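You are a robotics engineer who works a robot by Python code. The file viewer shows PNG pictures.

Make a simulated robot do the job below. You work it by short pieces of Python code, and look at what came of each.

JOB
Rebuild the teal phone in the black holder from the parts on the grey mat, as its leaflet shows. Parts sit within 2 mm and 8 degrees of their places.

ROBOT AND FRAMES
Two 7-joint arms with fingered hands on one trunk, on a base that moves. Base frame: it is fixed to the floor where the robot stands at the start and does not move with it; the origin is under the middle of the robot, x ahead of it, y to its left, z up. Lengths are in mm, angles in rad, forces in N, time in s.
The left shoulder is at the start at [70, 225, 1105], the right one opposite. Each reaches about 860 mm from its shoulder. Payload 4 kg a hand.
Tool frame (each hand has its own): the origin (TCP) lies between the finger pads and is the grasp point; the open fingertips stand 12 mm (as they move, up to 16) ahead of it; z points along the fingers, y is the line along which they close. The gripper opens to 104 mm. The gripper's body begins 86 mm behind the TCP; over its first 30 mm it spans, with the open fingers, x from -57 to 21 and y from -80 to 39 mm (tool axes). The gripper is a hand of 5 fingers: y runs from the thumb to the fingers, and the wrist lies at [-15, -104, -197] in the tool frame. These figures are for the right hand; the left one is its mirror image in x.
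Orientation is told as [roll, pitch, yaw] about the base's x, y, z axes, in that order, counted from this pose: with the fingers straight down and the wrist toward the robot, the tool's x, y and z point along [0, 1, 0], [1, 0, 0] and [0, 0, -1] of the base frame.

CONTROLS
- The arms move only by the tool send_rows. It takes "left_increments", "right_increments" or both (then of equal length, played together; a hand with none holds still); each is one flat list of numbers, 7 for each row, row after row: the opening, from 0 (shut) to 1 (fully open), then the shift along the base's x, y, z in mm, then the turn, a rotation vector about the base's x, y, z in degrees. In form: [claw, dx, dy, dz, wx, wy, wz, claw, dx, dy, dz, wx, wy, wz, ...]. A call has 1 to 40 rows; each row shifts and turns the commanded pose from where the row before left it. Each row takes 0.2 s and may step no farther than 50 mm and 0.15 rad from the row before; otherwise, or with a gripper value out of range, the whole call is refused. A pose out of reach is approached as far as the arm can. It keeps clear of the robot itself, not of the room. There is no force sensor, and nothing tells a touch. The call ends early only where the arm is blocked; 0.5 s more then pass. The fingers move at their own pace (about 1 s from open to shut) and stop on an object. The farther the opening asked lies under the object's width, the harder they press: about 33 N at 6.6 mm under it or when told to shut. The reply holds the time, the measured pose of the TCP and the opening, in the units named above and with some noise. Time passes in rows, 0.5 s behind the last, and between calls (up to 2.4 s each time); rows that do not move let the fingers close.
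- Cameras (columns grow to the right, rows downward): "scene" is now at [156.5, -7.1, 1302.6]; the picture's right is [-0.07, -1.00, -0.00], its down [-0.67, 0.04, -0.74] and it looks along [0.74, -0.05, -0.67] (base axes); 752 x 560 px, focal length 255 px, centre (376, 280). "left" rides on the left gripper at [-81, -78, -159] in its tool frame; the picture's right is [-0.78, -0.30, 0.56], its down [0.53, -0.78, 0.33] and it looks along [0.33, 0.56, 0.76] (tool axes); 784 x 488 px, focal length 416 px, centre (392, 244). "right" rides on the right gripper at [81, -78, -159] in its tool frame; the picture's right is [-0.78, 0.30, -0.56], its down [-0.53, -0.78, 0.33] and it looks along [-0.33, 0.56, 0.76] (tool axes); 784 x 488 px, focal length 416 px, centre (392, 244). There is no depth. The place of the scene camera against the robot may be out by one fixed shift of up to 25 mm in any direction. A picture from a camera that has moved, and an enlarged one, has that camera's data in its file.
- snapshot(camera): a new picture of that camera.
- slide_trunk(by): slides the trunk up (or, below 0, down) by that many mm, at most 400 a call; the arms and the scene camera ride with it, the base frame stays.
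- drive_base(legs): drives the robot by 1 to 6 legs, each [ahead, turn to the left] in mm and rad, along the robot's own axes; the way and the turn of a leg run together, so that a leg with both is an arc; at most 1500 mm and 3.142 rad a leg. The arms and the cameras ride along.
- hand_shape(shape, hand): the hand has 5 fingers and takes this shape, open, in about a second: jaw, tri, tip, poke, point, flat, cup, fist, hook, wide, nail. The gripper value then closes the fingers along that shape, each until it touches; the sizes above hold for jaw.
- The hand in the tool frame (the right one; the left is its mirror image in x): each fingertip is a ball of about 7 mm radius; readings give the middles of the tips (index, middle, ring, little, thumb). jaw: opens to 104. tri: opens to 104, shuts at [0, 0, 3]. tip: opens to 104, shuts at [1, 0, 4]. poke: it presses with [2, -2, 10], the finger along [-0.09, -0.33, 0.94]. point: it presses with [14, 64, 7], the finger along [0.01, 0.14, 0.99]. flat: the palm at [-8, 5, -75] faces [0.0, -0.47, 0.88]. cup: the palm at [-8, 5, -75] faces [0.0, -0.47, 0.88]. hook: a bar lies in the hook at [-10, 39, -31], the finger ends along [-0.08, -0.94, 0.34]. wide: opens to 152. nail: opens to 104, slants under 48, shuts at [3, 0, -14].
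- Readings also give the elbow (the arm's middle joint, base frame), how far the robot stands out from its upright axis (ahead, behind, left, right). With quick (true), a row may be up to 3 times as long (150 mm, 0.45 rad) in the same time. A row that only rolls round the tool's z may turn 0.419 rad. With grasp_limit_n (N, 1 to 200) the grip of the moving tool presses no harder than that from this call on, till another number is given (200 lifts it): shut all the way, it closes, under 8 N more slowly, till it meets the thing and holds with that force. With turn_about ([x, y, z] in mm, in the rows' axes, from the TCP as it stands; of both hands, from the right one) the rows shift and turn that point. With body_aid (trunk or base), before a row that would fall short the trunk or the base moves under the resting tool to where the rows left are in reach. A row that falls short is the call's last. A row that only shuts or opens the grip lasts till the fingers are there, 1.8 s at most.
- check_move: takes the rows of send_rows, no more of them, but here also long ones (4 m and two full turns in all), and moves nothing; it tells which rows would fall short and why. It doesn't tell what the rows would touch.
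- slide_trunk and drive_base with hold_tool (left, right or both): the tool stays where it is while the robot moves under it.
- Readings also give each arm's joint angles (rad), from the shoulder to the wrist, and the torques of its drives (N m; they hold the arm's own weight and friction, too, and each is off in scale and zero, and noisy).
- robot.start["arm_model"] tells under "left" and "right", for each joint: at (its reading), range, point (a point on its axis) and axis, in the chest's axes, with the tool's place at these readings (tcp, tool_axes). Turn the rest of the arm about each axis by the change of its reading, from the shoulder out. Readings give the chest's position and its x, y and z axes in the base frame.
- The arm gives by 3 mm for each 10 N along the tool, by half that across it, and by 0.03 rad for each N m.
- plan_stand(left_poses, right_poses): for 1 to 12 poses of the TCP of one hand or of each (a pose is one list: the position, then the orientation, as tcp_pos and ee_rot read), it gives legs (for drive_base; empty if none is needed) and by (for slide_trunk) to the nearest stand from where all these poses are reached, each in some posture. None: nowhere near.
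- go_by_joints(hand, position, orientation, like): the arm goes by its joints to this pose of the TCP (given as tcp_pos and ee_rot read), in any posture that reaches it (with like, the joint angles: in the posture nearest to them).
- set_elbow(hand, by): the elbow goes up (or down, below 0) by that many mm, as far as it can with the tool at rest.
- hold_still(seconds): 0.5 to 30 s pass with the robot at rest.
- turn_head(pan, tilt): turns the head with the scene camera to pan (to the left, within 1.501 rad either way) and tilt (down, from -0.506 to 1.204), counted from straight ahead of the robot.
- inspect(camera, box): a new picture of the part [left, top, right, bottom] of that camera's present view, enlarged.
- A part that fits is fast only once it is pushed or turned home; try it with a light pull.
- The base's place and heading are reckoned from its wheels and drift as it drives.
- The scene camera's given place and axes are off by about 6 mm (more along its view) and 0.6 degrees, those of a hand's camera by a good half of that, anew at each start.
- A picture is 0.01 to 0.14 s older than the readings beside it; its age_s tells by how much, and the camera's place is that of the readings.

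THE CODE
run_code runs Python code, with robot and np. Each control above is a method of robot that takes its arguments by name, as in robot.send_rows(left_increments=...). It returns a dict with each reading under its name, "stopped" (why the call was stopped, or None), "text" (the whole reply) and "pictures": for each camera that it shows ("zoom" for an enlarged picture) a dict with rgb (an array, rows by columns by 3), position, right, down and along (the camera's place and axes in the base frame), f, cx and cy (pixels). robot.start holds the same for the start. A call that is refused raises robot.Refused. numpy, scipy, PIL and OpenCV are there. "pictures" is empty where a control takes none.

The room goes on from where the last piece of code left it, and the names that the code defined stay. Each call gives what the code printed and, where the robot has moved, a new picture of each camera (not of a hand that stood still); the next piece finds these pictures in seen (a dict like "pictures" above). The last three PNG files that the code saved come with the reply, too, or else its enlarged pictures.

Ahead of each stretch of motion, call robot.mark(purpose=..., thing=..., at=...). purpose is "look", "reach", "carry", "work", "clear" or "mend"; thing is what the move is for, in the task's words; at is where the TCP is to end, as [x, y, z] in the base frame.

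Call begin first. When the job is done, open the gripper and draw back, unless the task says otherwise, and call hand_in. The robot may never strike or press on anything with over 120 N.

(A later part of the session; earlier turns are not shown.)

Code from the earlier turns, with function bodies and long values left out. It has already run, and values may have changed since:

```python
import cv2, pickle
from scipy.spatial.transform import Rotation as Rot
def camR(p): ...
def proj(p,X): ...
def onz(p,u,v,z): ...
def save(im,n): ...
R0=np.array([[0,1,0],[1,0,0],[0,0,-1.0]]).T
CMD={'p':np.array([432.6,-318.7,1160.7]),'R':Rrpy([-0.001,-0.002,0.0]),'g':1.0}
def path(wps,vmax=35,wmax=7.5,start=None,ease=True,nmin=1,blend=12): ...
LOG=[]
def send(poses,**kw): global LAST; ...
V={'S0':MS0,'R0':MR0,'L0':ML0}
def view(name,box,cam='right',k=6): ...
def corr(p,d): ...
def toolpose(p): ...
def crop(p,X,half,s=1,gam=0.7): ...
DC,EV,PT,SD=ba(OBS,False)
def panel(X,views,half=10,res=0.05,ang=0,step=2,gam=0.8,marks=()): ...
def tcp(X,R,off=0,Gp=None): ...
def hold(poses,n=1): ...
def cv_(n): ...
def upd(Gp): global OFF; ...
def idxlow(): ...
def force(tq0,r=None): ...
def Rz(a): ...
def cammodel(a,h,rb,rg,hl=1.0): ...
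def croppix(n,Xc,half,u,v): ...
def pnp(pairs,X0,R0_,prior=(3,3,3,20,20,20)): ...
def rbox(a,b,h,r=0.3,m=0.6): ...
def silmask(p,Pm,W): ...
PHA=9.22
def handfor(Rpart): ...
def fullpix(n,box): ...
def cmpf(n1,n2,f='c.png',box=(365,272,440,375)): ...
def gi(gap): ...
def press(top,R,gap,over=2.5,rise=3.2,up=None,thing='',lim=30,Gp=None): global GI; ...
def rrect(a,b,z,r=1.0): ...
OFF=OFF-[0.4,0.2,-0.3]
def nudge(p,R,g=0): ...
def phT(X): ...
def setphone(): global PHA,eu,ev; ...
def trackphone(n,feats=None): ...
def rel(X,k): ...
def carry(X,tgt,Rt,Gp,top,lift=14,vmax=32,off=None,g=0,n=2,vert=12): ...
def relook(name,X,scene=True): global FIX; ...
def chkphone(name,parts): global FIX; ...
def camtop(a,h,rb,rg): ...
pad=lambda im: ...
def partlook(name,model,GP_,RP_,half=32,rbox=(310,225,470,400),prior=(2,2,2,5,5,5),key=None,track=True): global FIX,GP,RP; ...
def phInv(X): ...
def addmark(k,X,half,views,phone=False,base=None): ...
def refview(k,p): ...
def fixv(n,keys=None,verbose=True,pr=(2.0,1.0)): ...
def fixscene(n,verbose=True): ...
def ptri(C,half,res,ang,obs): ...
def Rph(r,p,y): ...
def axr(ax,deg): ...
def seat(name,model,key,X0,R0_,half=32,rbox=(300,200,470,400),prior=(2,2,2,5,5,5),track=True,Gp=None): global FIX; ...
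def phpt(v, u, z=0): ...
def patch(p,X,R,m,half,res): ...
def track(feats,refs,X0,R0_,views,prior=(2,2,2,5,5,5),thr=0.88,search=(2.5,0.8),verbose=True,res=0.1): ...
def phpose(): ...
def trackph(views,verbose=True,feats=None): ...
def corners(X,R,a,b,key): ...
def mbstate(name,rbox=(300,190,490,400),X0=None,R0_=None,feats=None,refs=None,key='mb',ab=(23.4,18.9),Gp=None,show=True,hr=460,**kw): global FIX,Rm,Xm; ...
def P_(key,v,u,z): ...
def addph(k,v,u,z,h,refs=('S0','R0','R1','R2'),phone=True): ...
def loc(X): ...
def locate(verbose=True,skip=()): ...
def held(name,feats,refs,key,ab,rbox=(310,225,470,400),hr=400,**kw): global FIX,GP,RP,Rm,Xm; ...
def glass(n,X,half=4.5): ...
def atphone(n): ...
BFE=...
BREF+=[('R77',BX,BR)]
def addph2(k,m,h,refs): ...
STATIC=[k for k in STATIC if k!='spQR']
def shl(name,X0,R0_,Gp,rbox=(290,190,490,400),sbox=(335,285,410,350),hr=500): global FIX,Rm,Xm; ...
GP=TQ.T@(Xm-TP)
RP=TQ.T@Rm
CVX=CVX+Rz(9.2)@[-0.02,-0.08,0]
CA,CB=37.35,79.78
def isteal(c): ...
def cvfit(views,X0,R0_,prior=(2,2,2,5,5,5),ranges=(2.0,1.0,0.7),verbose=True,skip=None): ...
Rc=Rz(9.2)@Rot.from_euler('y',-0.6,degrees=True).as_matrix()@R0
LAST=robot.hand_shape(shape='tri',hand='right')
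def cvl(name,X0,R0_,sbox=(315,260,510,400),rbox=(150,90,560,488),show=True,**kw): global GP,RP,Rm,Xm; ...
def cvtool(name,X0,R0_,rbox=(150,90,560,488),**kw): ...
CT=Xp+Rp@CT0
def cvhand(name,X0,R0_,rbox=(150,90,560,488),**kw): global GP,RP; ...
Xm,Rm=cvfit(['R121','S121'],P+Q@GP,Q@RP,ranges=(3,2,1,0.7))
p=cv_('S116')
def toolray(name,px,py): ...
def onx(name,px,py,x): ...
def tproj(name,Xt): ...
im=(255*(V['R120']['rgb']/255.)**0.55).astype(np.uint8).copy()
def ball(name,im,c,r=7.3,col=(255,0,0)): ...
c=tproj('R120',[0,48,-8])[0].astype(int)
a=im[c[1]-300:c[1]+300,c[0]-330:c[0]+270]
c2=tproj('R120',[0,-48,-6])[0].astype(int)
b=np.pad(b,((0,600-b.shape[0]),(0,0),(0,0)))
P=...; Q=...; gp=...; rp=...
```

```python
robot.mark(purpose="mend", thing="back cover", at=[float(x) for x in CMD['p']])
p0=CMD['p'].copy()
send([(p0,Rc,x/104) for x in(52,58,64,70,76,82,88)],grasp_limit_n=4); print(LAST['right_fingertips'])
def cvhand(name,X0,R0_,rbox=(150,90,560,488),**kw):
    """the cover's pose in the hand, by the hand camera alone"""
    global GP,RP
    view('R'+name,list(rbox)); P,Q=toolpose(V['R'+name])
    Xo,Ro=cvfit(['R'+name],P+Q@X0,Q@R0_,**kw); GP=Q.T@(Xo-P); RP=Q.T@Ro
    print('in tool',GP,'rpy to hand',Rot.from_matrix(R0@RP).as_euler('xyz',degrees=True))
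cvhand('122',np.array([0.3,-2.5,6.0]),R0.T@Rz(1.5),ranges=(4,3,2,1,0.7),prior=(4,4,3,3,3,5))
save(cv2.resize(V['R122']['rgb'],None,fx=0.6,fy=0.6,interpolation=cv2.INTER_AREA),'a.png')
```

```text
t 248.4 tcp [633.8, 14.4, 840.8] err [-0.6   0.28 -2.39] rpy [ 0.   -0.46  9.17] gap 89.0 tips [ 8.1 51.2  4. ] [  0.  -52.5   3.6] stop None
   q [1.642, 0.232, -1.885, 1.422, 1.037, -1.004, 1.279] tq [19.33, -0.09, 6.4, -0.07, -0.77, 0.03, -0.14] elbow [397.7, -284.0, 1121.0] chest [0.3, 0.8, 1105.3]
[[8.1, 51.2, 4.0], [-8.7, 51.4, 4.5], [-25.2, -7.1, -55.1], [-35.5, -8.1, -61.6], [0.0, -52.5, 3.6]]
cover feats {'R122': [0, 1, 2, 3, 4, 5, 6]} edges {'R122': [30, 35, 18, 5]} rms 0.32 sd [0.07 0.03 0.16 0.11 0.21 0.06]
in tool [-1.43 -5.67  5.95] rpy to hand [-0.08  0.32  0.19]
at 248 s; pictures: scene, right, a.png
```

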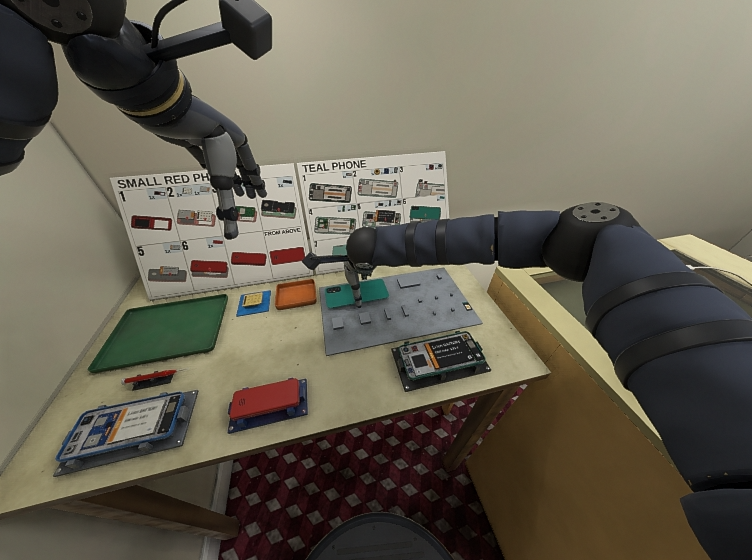

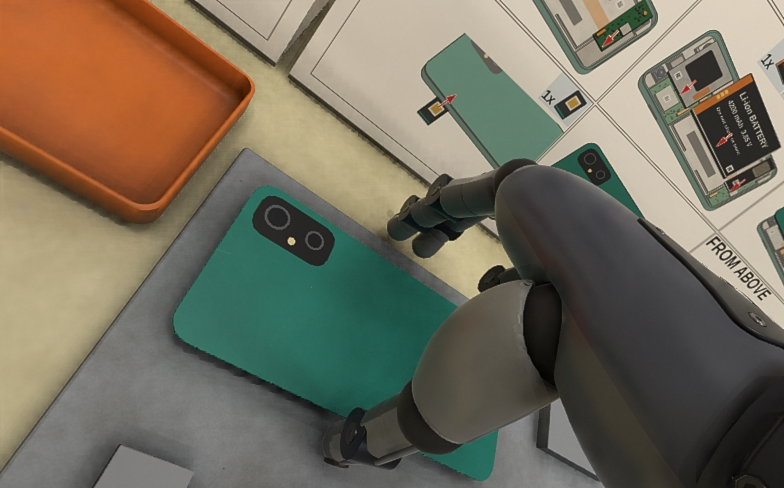

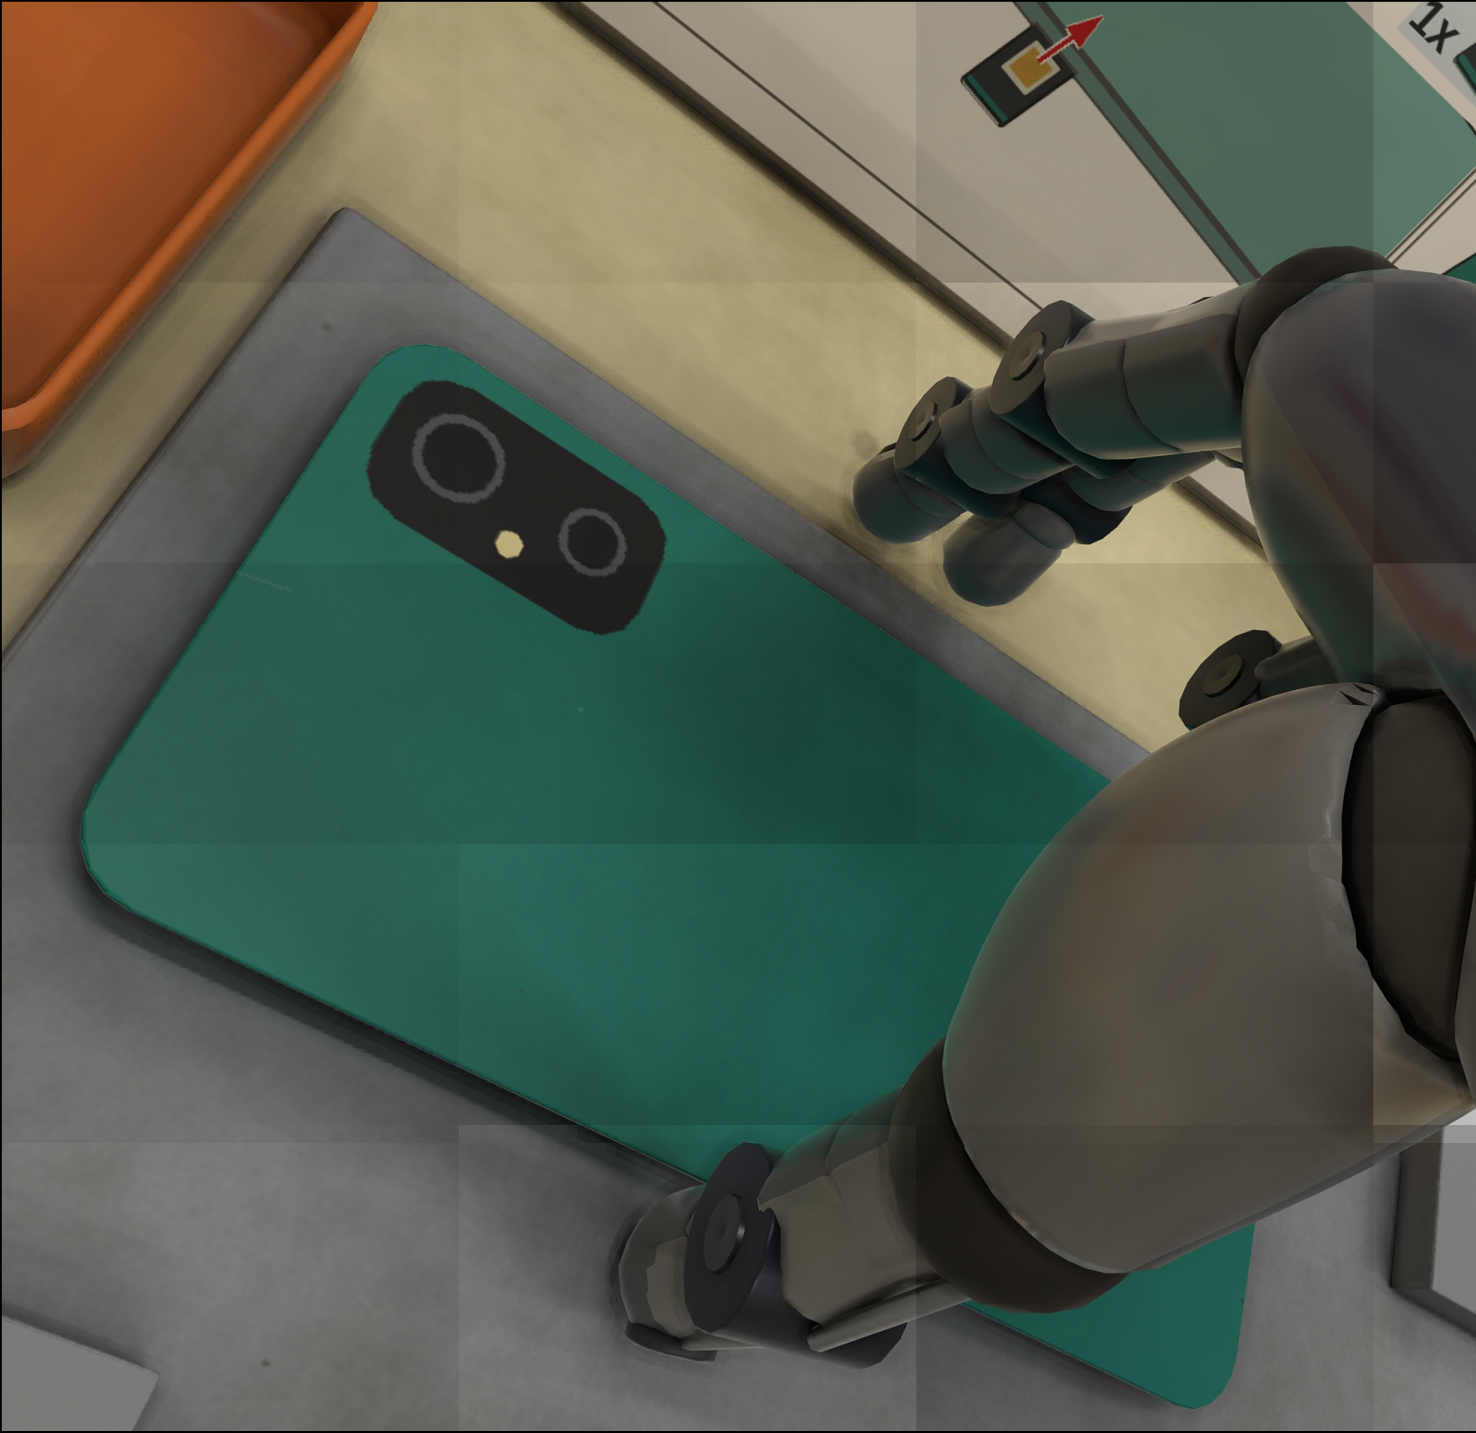

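```python
GC=np.array([0.2,-1.0,3.3])
Q=toolpose(V['R122'])[1]; d=Q@(GP-GC); print(d)
Rc2=Rz(9.3)@Rot.from_euler('y',-0.75,degrees=True).as_matrix()@R0
robot.mark(purpose="mend", thing="back cover", at=[float(x) for x in CMD['p']+d])
ps=path([(CMD['p']+d,Rc2,83/104)],vmax=3,blend=0.5); print(len(ps))
send(hold(ps,1)); print(LAST['right_fingertips'])
cvhand('123',GC,R0.T)
a=crop(cv_('R123'),toolpose(V['R123'])[0]+Q@[0,48,-3],260,2.0,0.55)[0]; save(a,'a.png')
```

```text
[-4.33 -2.35 -2.69]
3
t 249.7 tcp [629.4, 12.8, 839.1] err [-0.67  1.03 -1.4 ] rpy [ 0.   -0.46  9.17] gap 81.8 tips [ 8.  47.4  3.8] [ -0.6 -49.4   3.1] stop None
   q [1.658, 0.241, -1.909, 1.445, 1.038, -0.993, 1.304] tq [19.29, -0.53, 6.41, -0.39, -0.72, 0.04, -0.15] elbow [394.5, -288.6, 1127.1] chest [0.7, -0.2, 1104.3]
[[8.0, 47.4, 3.8], [-9.8, 48.4, 4.3], [-24.5, -6.9, -55.8], [-37.4, -8.1, -62.5], [-0.6, -49.4, 3.1]]
cover feats {'R123': [0, 1, 2, 3, 4, 5, 6]} edges {'R123': [27, 37, 18, 3]} rms 0.32 sd [0.08 0.03 0.17 0.12 0.21 0.08]
in tool [ 0.95 -1.1   3.85] rpy to hand [-0.06  0.39  0.19]
at 250 s; pictures: scene, right, a.png
```

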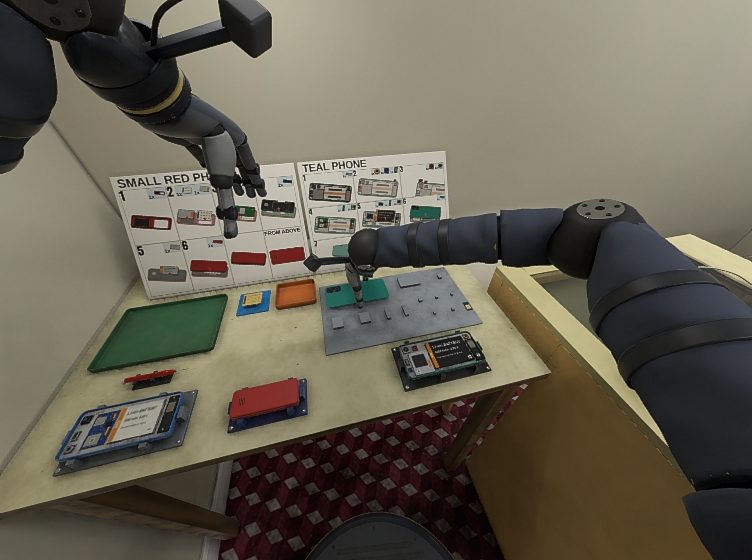

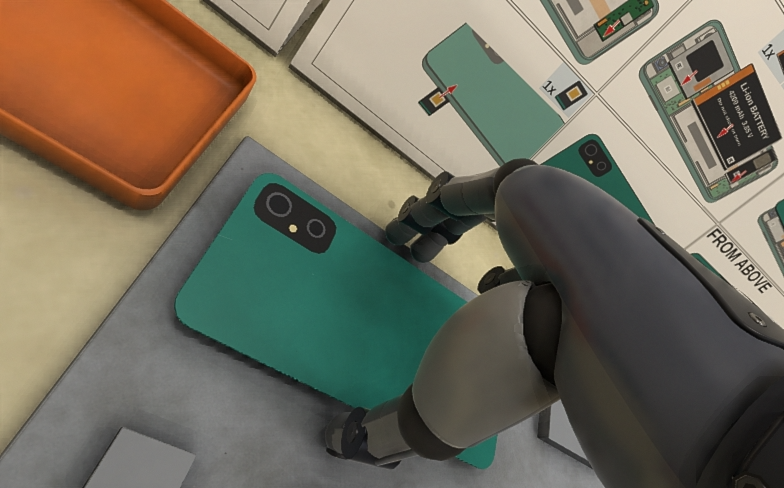

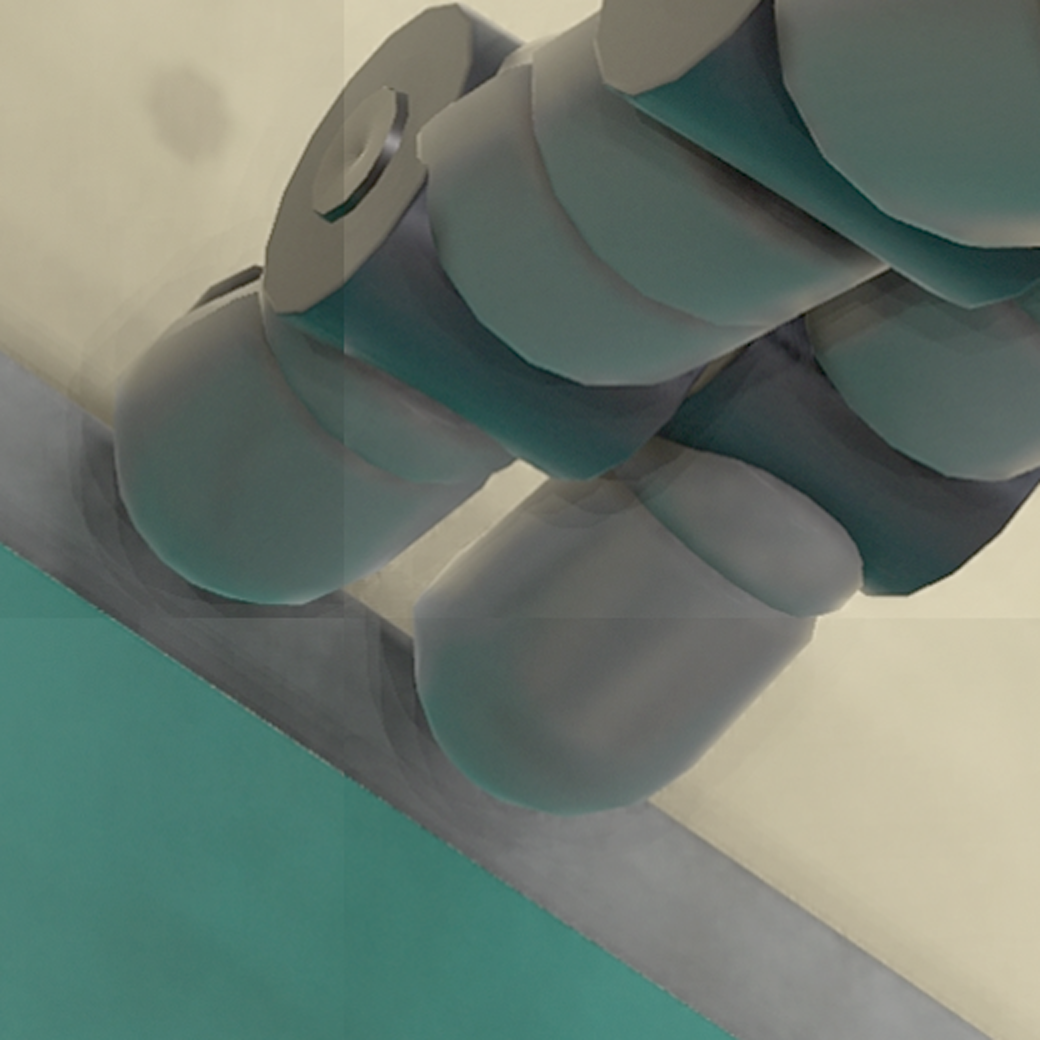

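```python
Rc3=Rz(9.35)@Rot.from_euler('y',-1.05,degrees=True).as_matrix()@R0
send(hold([(CMD['p']+[0,0.3,-0.6],Rc3,83/104)],1)); print(LAST['right_fingertips'])
cvhand('124',GP,RP)
```

```text
t 250.5 tcp [629.4, 12.9, 838.6] err [-0.67  0.83 -1.3 ] rpy [-0.17 -0.97  9.17] gap 84.5 tips [ 7.8 48.9  3.7] [ -0.6 -49.4   3.1] stop None
   q [1.656, 0.241, -1.911, 1.452, 1.025, -0.993, 1.316] tq [18.79, -0.85, 6.44, -0.67, -0.68, 0.15, -0.18] elbow [395.4, -288.6, 1123.1] chest [0.7, -0.2, 1104.3]
[[7.8, 48.9, 3.7], [-9.8, 48.4, 4.3], [-24.5, -6.9, -55.8], [-37.4, -8.1, -62.5], [-0.6, -49.4, 3.1]]
cover feats {'R124': [0, 1, 2, 3, 4, 5, 6]} edges {'R124': [27, 37, 18, 3]} rms 0.36 sd [0.08 0.03 0.17 0.12 0.2  0.08]
in tool [ 0.83 -1.15  3.38] rpy to hand [0.07 0.86 0.2 ]
at 251 s; pictures: scene, 3291_zoom.png, 3292_zoom.png, 3293_zoom.png
```

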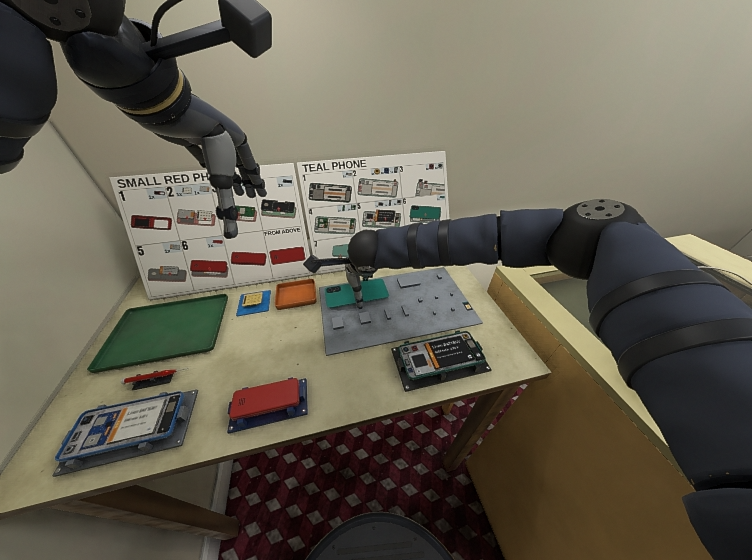

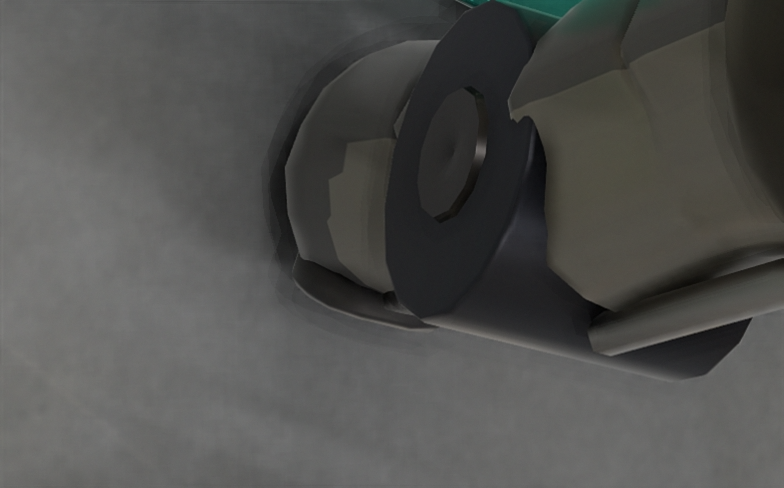

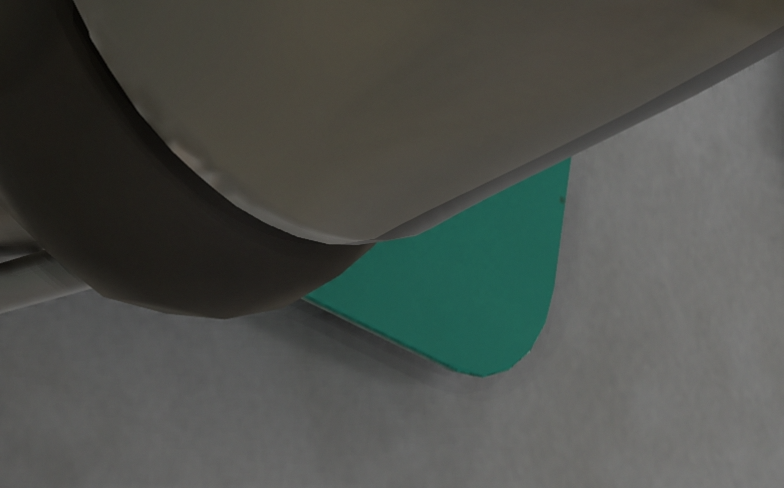

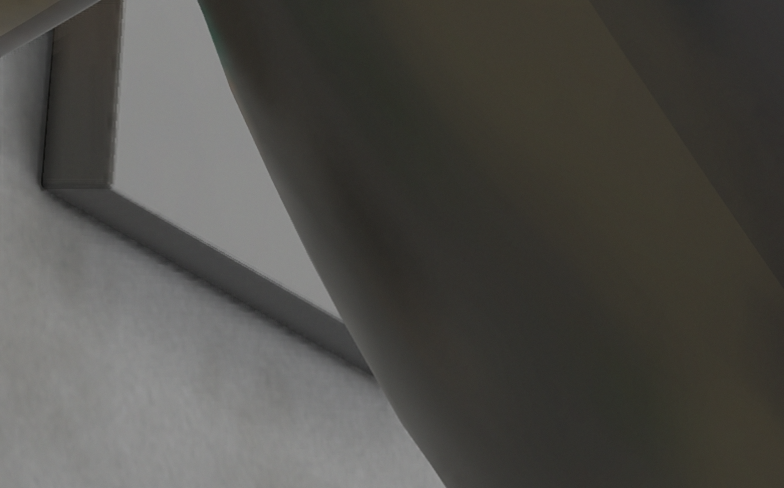

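```python
send([(CMD['p'],CMD['R'],0)],grasp_limit_n=4); print(LAST['right_fingertips'])
cvhand('125',GP,RP)
P,Q=toolpose(V['R125'])
a=crop(cv_('R125'),P+Q@[0,44,-3],260,1.6,0.55)[0]; b=crop(cv_('R125'),P+Q@[0,-44,-3],260,1.6,0.55)[0]
h=max(a.shape[0],b.shape[0]); pad=lambda im:np.pad(im,((0,h-im.shape[0]),(0,0),(0,0))); save(np.hstack([pad(a),pad(b)]),'a.png')
```

```text
t 251.6 tcp [629.2, 13.2, 838.7] err [-0.87  1.13 -1.2 ] rpy [-0.17 -0.97  9.17] gap 71.9 tips [ 7.4 43.7  4.1] [ -0.3 -44.7   3.5] stop None
   q [1.656, 0.241, -1.911, 1.452, 1.025, -0.993, 1.314] tq [19.59, -0.06, 6.32, -0.2, -0.76, -0.02, -0.11] elbow [395.4, -288.6, 1123.1] chest [0.6, -0.2, 1104.3]
[[7.4, 43.7, 4.1], [-9.3, 42.4, 4.4], [-24.7, -6.8, -57.5], [-35.9, -7.7, -63.8], [-0.3, -44.7, 3.5]]
cover feats {'R125': [0, 1, 2, 3, 4, 5, 6]} edges {'R125': [25, 34, 18, 2]} rms 0.59 sd [0.09 0.03 0.19 0.13 0.22 0.08]
in tool [ 0.72 -0.9   3.44] rpy to hand [ 0.13  0.98 -0.21]
at 252 s; pictures: scene, right, a.png
```

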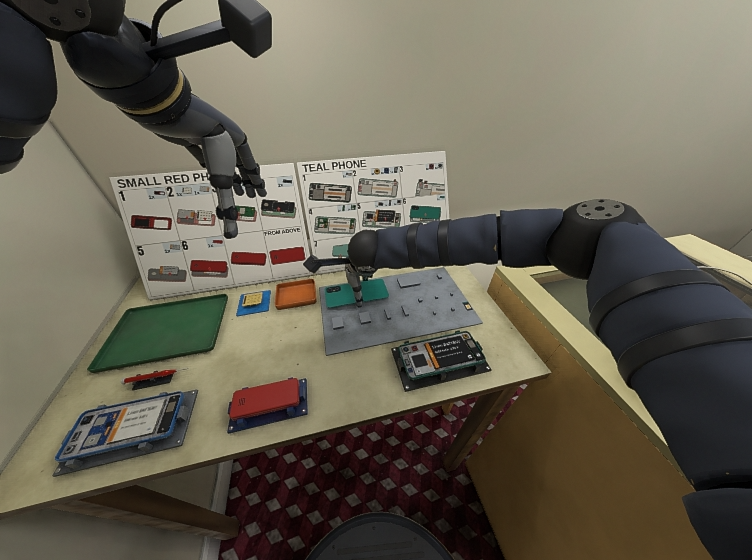

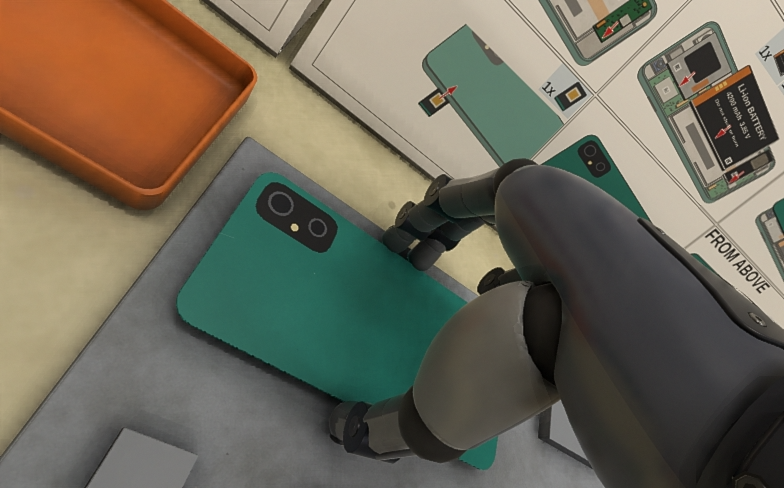

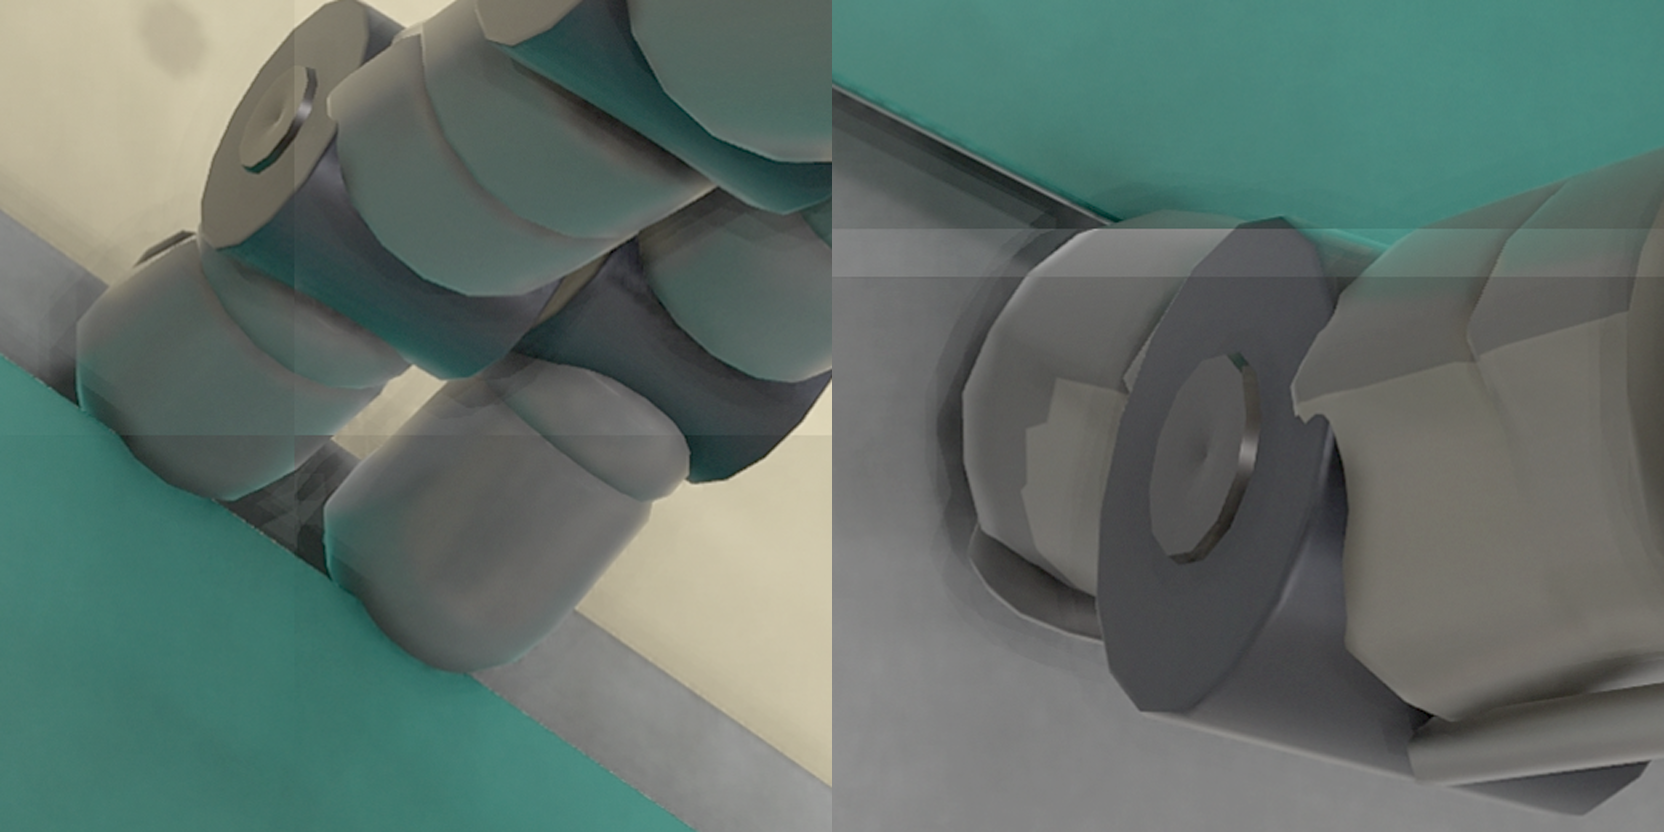

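```python
robot.mark(purpose="carry", thing="back cover", at=[float(x) for x in tcp(CT+[0,0,1.2],CMD['R'],OFF,GP)])
p0=CMD['p'].copy(); R=CMD['R']
send([(p0+[0,0,z],R,0) for z in(1,2.5,4.5,6)]); print(LAST['right_fingertips'])
cvhand('126',GP,RP,ranges=(3,2,1,0.7))
P,Q=toolpose(V['R126'])
a=crop(cv_('R126'),P+Q@[0,44,-3],260,1.6,0.55)[0]; b=crop(cv_('R126'),P+Q@[0,-44,-3],260,1.6,0.55)[0]
h=max(a.shape[0],b.shape[0]); pad=lambda im:np.pad(im,((0,h-im.shape[0]),(0,0),(0,0))); save(np.hstack([pad(a),pad(b)]),'a.png')
```

```text
t 252.9 tcp [630.8, 13.1, 845.2] err [ 0.73  1.03 -0.7 ] rpy [-0.17 -0.97  9.17] gap 61.8 tips [ 7.8 38.4  3.8] [ -0.2 -37.4   2.6] stop None
   q [1.667, 0.243, -1.904, 1.456, 1.035, -1.004, 1.309] tq [18.57, -0.17, 6.19, -0.29, -0.57, 0.06, -0.18] elbow [395.9, -286.2, 1128.3] chest [0.7, -0.3, 1104.3]
[[7.8, 38.4, 3.8], [-9.5, 36.7, 4.3], [-24.8, -5.0, -63.1], [-36.8, -7.6, -68.1], [-0.2, -37.4, 2.6]]
cover feats {'R126': [0, 1, 2, 3, 4, 5, 6]} edges {'R126': [25, 27, 18, 2]} rms 0.37 sd [0.09 0.03 0.19 0.14 0.23 0.08]
in tool [ 0.6  -0.38  9.77] rpy to hand [ 0.1   0.13 -1.37]
at 253 s; pictures: scene, right, a.png
```

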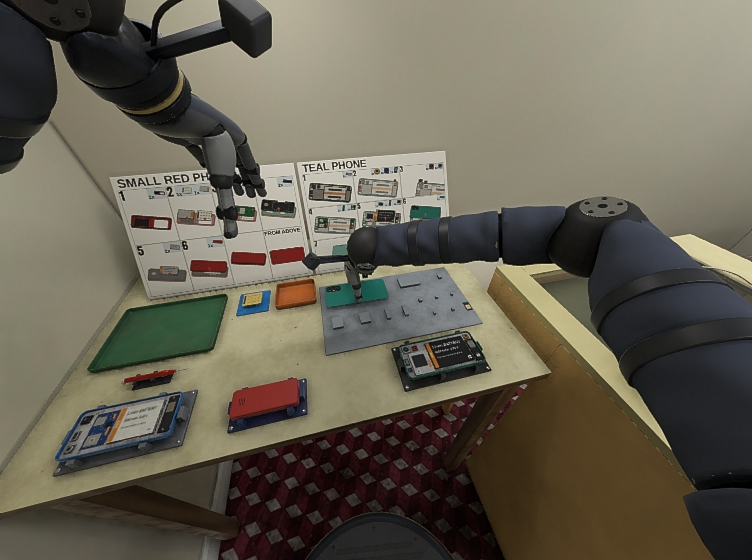

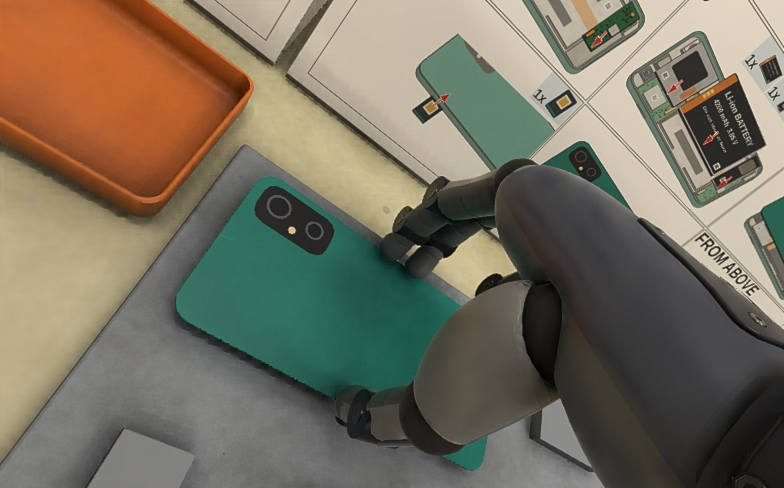

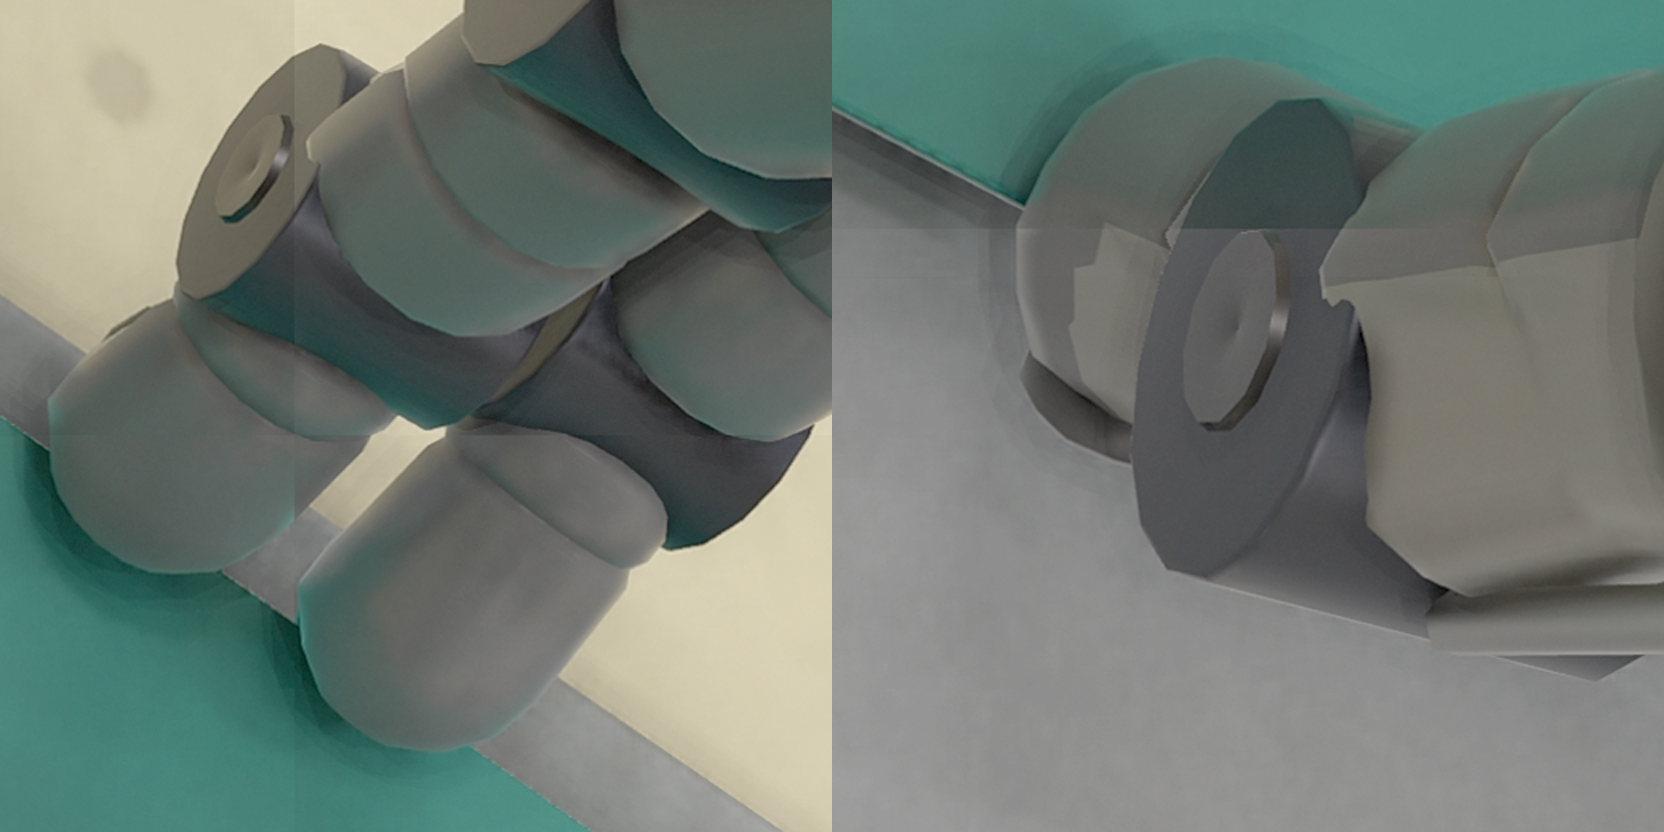

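```python
print('load now',force(np.array(LOG[-3][1]['right_joint torques'])))
GC=np.array([0.0,-0.9,3.0])
Q=toolpose(V['R126'])[1]; d=Q@(GP-GC); print(d)
Rc4=Rz(9.35-1.2)@Rot.from_euler('y',-0.8,degrees=True).as_matrix()@R0
p0=CMD['p'].copy(); d[2]+=0.4
robot.mark(purpose="mend", thing="back cover", at=[float(x) for x in p0+d])
ps=[(p0+[0,0,1.0],CMD['R'],72/104),(p0+[0,0,1.0],CMD['R'],84/104),(p0+d*0.3,Rc4,84/104),(p0+d*0.7,Rc4,84/104),(p0+d,Rc4,84/104),(p0+d,Rc4,84/104)]
send(ps); print(LAST['right_fingertips'])
cvhand('127',GC,R0.T,ranges=(3,2,1,0.7))
save(panel(P_('bat',0,0,4.4),['S117'],(36,46),0.08,PHA,step=2),'a.png')
```

```text
load now [0.72 0.54 0.1 ]
[ 0.52  0.67 -6.76]
t 254.9 tcp [630.1, 13.7, 838.5] err [-0.5   0.96 -1.04] rpy [-0.11 -0.86  8.25] gap 85.5 tips [ 8.9 49.2  3.9] [  0.3 -50.    3.2] stop None
   q [1.653, 0.236, -1.906, 1.447, 1.019, -1.009, 1.33] tq [18.7, -0.69, 6.32, -0.63, -0.86, 0.07, -0.11] elbow [396.4, -281.9, 1124.2] chest [0.7, -0.2, 1104.3]
[[8.9, 49.2, 3.9], [-8.9, 49.3, 4.2], [-25.4, -7.4, -55.1], [-36.9, -8.1, -61.2], [0.3, -50.0, 3.2]]
cover feats {'R127': [0, 1, 2, 3, 4, 5, 6]} edges {'R127': [27, 37, 18, 3]} rms 0.35 sd [0.08 0.03 0.17 0.12 0.2  0.08]
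in tool [-0.03 -2.09  2.99] rpy to hand [ 0.04  0.8  -0.37]
at 255 s; pictures: scene, right, a.png
```

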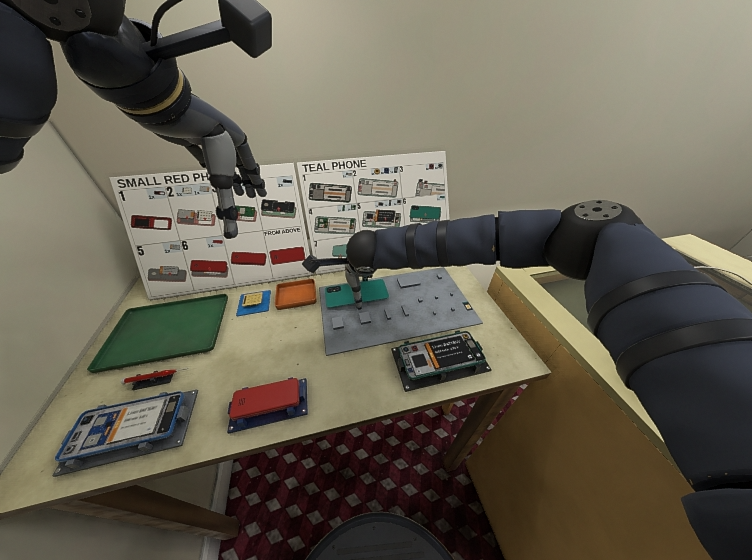

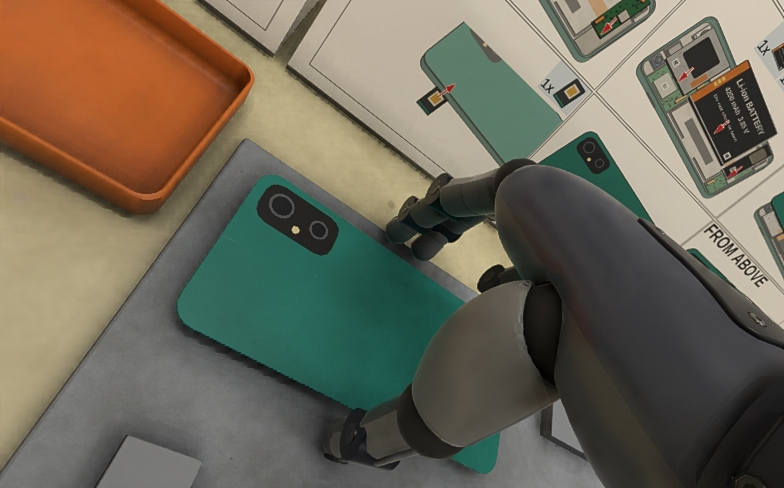

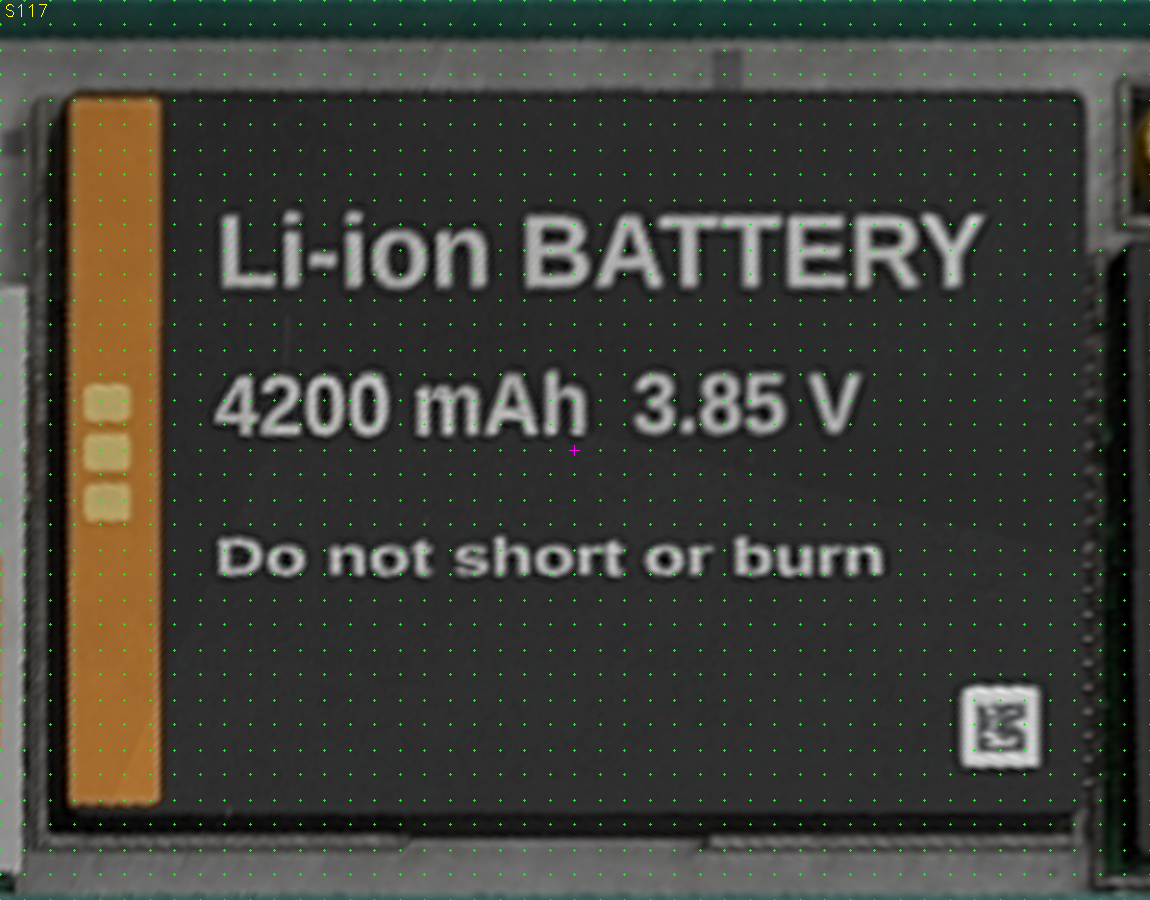

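```python
p0=CMD['p'].copy()+Rz(8.2)@[-1.0,0,0]; R=CMD['R']
send([(p0,R,79/104),(p0,R,71.3/104),(p0,R,71.3/104)],grasp_limit_n=10); print(LAST['right_fingertips'])
def gripshow(n):
    P,Q=toolpose(V[n])
    a=crop(cv_(n),P+Q@[0,44,-3],260,1.6,0.55)[0]; b=crop(cv_(n),P+Q@[0,-44,-3],260,1.6,0.55)[0]
    h=max(a.shape[0],b.shape[0]); pad=lambda im:np.pad(im,((0,h-im.shape[0]),(0,0),(0,0))); save(np.hstack([pad(a),pad(b)]),'a.png')
cvhand('128',GP+[0,1,0],RP,ranges=(3,2,1,0.7)); gripshow('R128')
```

```text
t 256.6 tcp [629.7, 13.5, 837.3] err [ 0.09  0.9  -2.24] rpy [-0.11 -0.86  8.25] gap 70.8 tips [ 8.5 41.3  4.2] [  0.3 -44.4   2.1] stop None
   q [1.651, 0.236, -1.906, 1.45, 1.016, -1.011, 1.333] tq [19.26, -0.1, 6.34, -0.39, -0.77, 0.04, -0.13] elbow [392.1, -284.3, 1123.5] chest [0.7, -0.2, 1104.3]
[[8.5, 41.3, 4.2], [-9.7, 42.1, 3.6], [-24.9, -7.0, -62.5], [-36.2, -7.6, -67.8], [0.3, -44.4, 2.1]]
cover feats {'R128': [0, 1, 2, 3, 4, 5, 6]} edges {'R128': [24, 32, 18, 3]} rms 0.43 sd [0.09 0.03 0.18 0.13 0.21 0.08]
in tool [-0.4  -1.22  2.26] rpy to hand [ 0.23  1.17 -0.18]
at 257 s; pictures: scene, right, a.png
```

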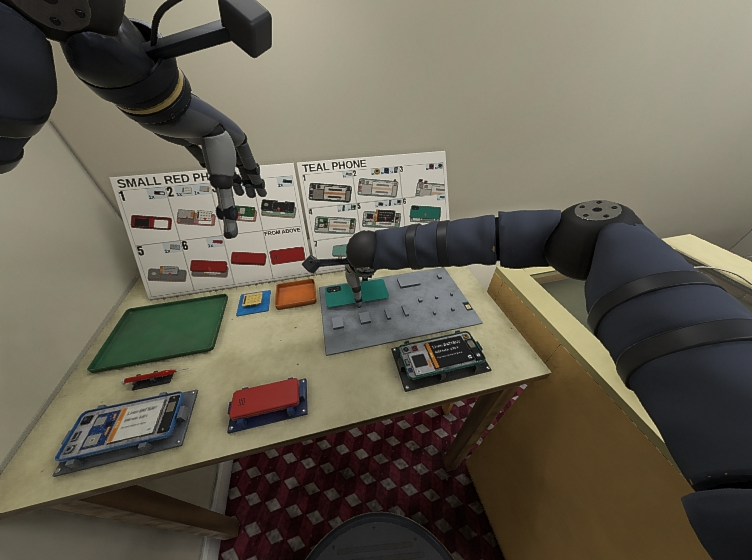

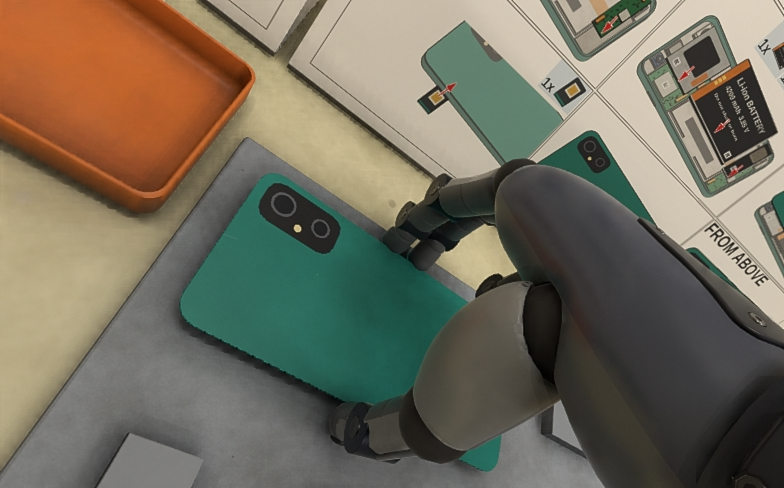

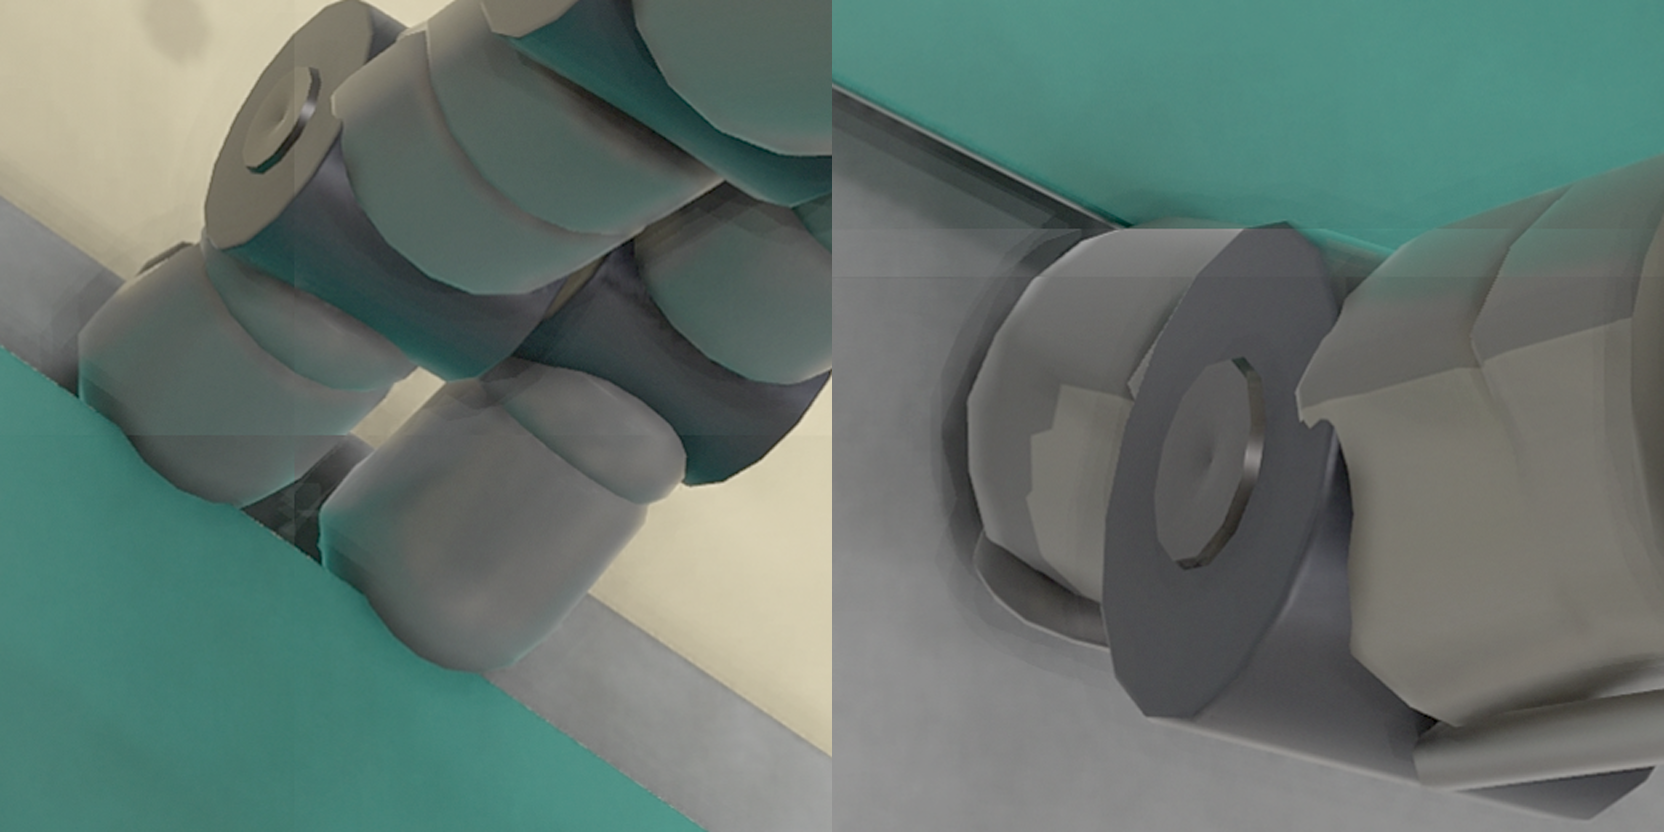

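```python
robot.mark(purpose="carry", thing="back cover", at=[float(x) for x in tcp(CT+[0,0,1.2],CMD['R'],OFF,GP)])
p0=CMD['p'].copy(); R=CMD['R']; g=CMD['g']
send([(p0+[0,0,z],R,g) for z in(1,2.2)]); print(LAST['right_fingertips'])
cvhand('129',GP,RP,ranges=(3,2,1,0.7)); gripshow('R129')
```

```text
t 257.4 tcp [628.0, 13.5, 840.1] err [-1.61  0.9  -1.64] rpy [-0.11 -0.86  8.25] gap 70.2 tips [ 8.8 42.6  4.1] [  0.8 -44.2   2.9] stop None
   q [1.655, 0.236, -1.904, 1.45, 1.021, -1.012, 1.33] tq [19.45, 0.1, 6.31, -0.34, -0.79, 0.03, -0.14] elbow [398.3, -287.0, 1126.5] chest [0.7, -0.2, 1104.3]
[[8.8, 42.6, 4.1], [-9.0, 42.2, 3.3], [-25.2, -7.3, -58.0], [-35.7, -8.3, -64.1], [0.8, -44.2, 2.9]]
cover feats {'R129': [0, 1, 2, 3, 4, 5, 6]} edges {'R129': [23, 37, 18, 2]} rms 0.52 sd [0.09 0.03 0.18 0.12 0.19 0.08]
in tool [ 0.11 -1.59  2.11] rpy to hand [ 2.91  1.5  -0.47]
at 257 s; pictures: scene, a.png
```

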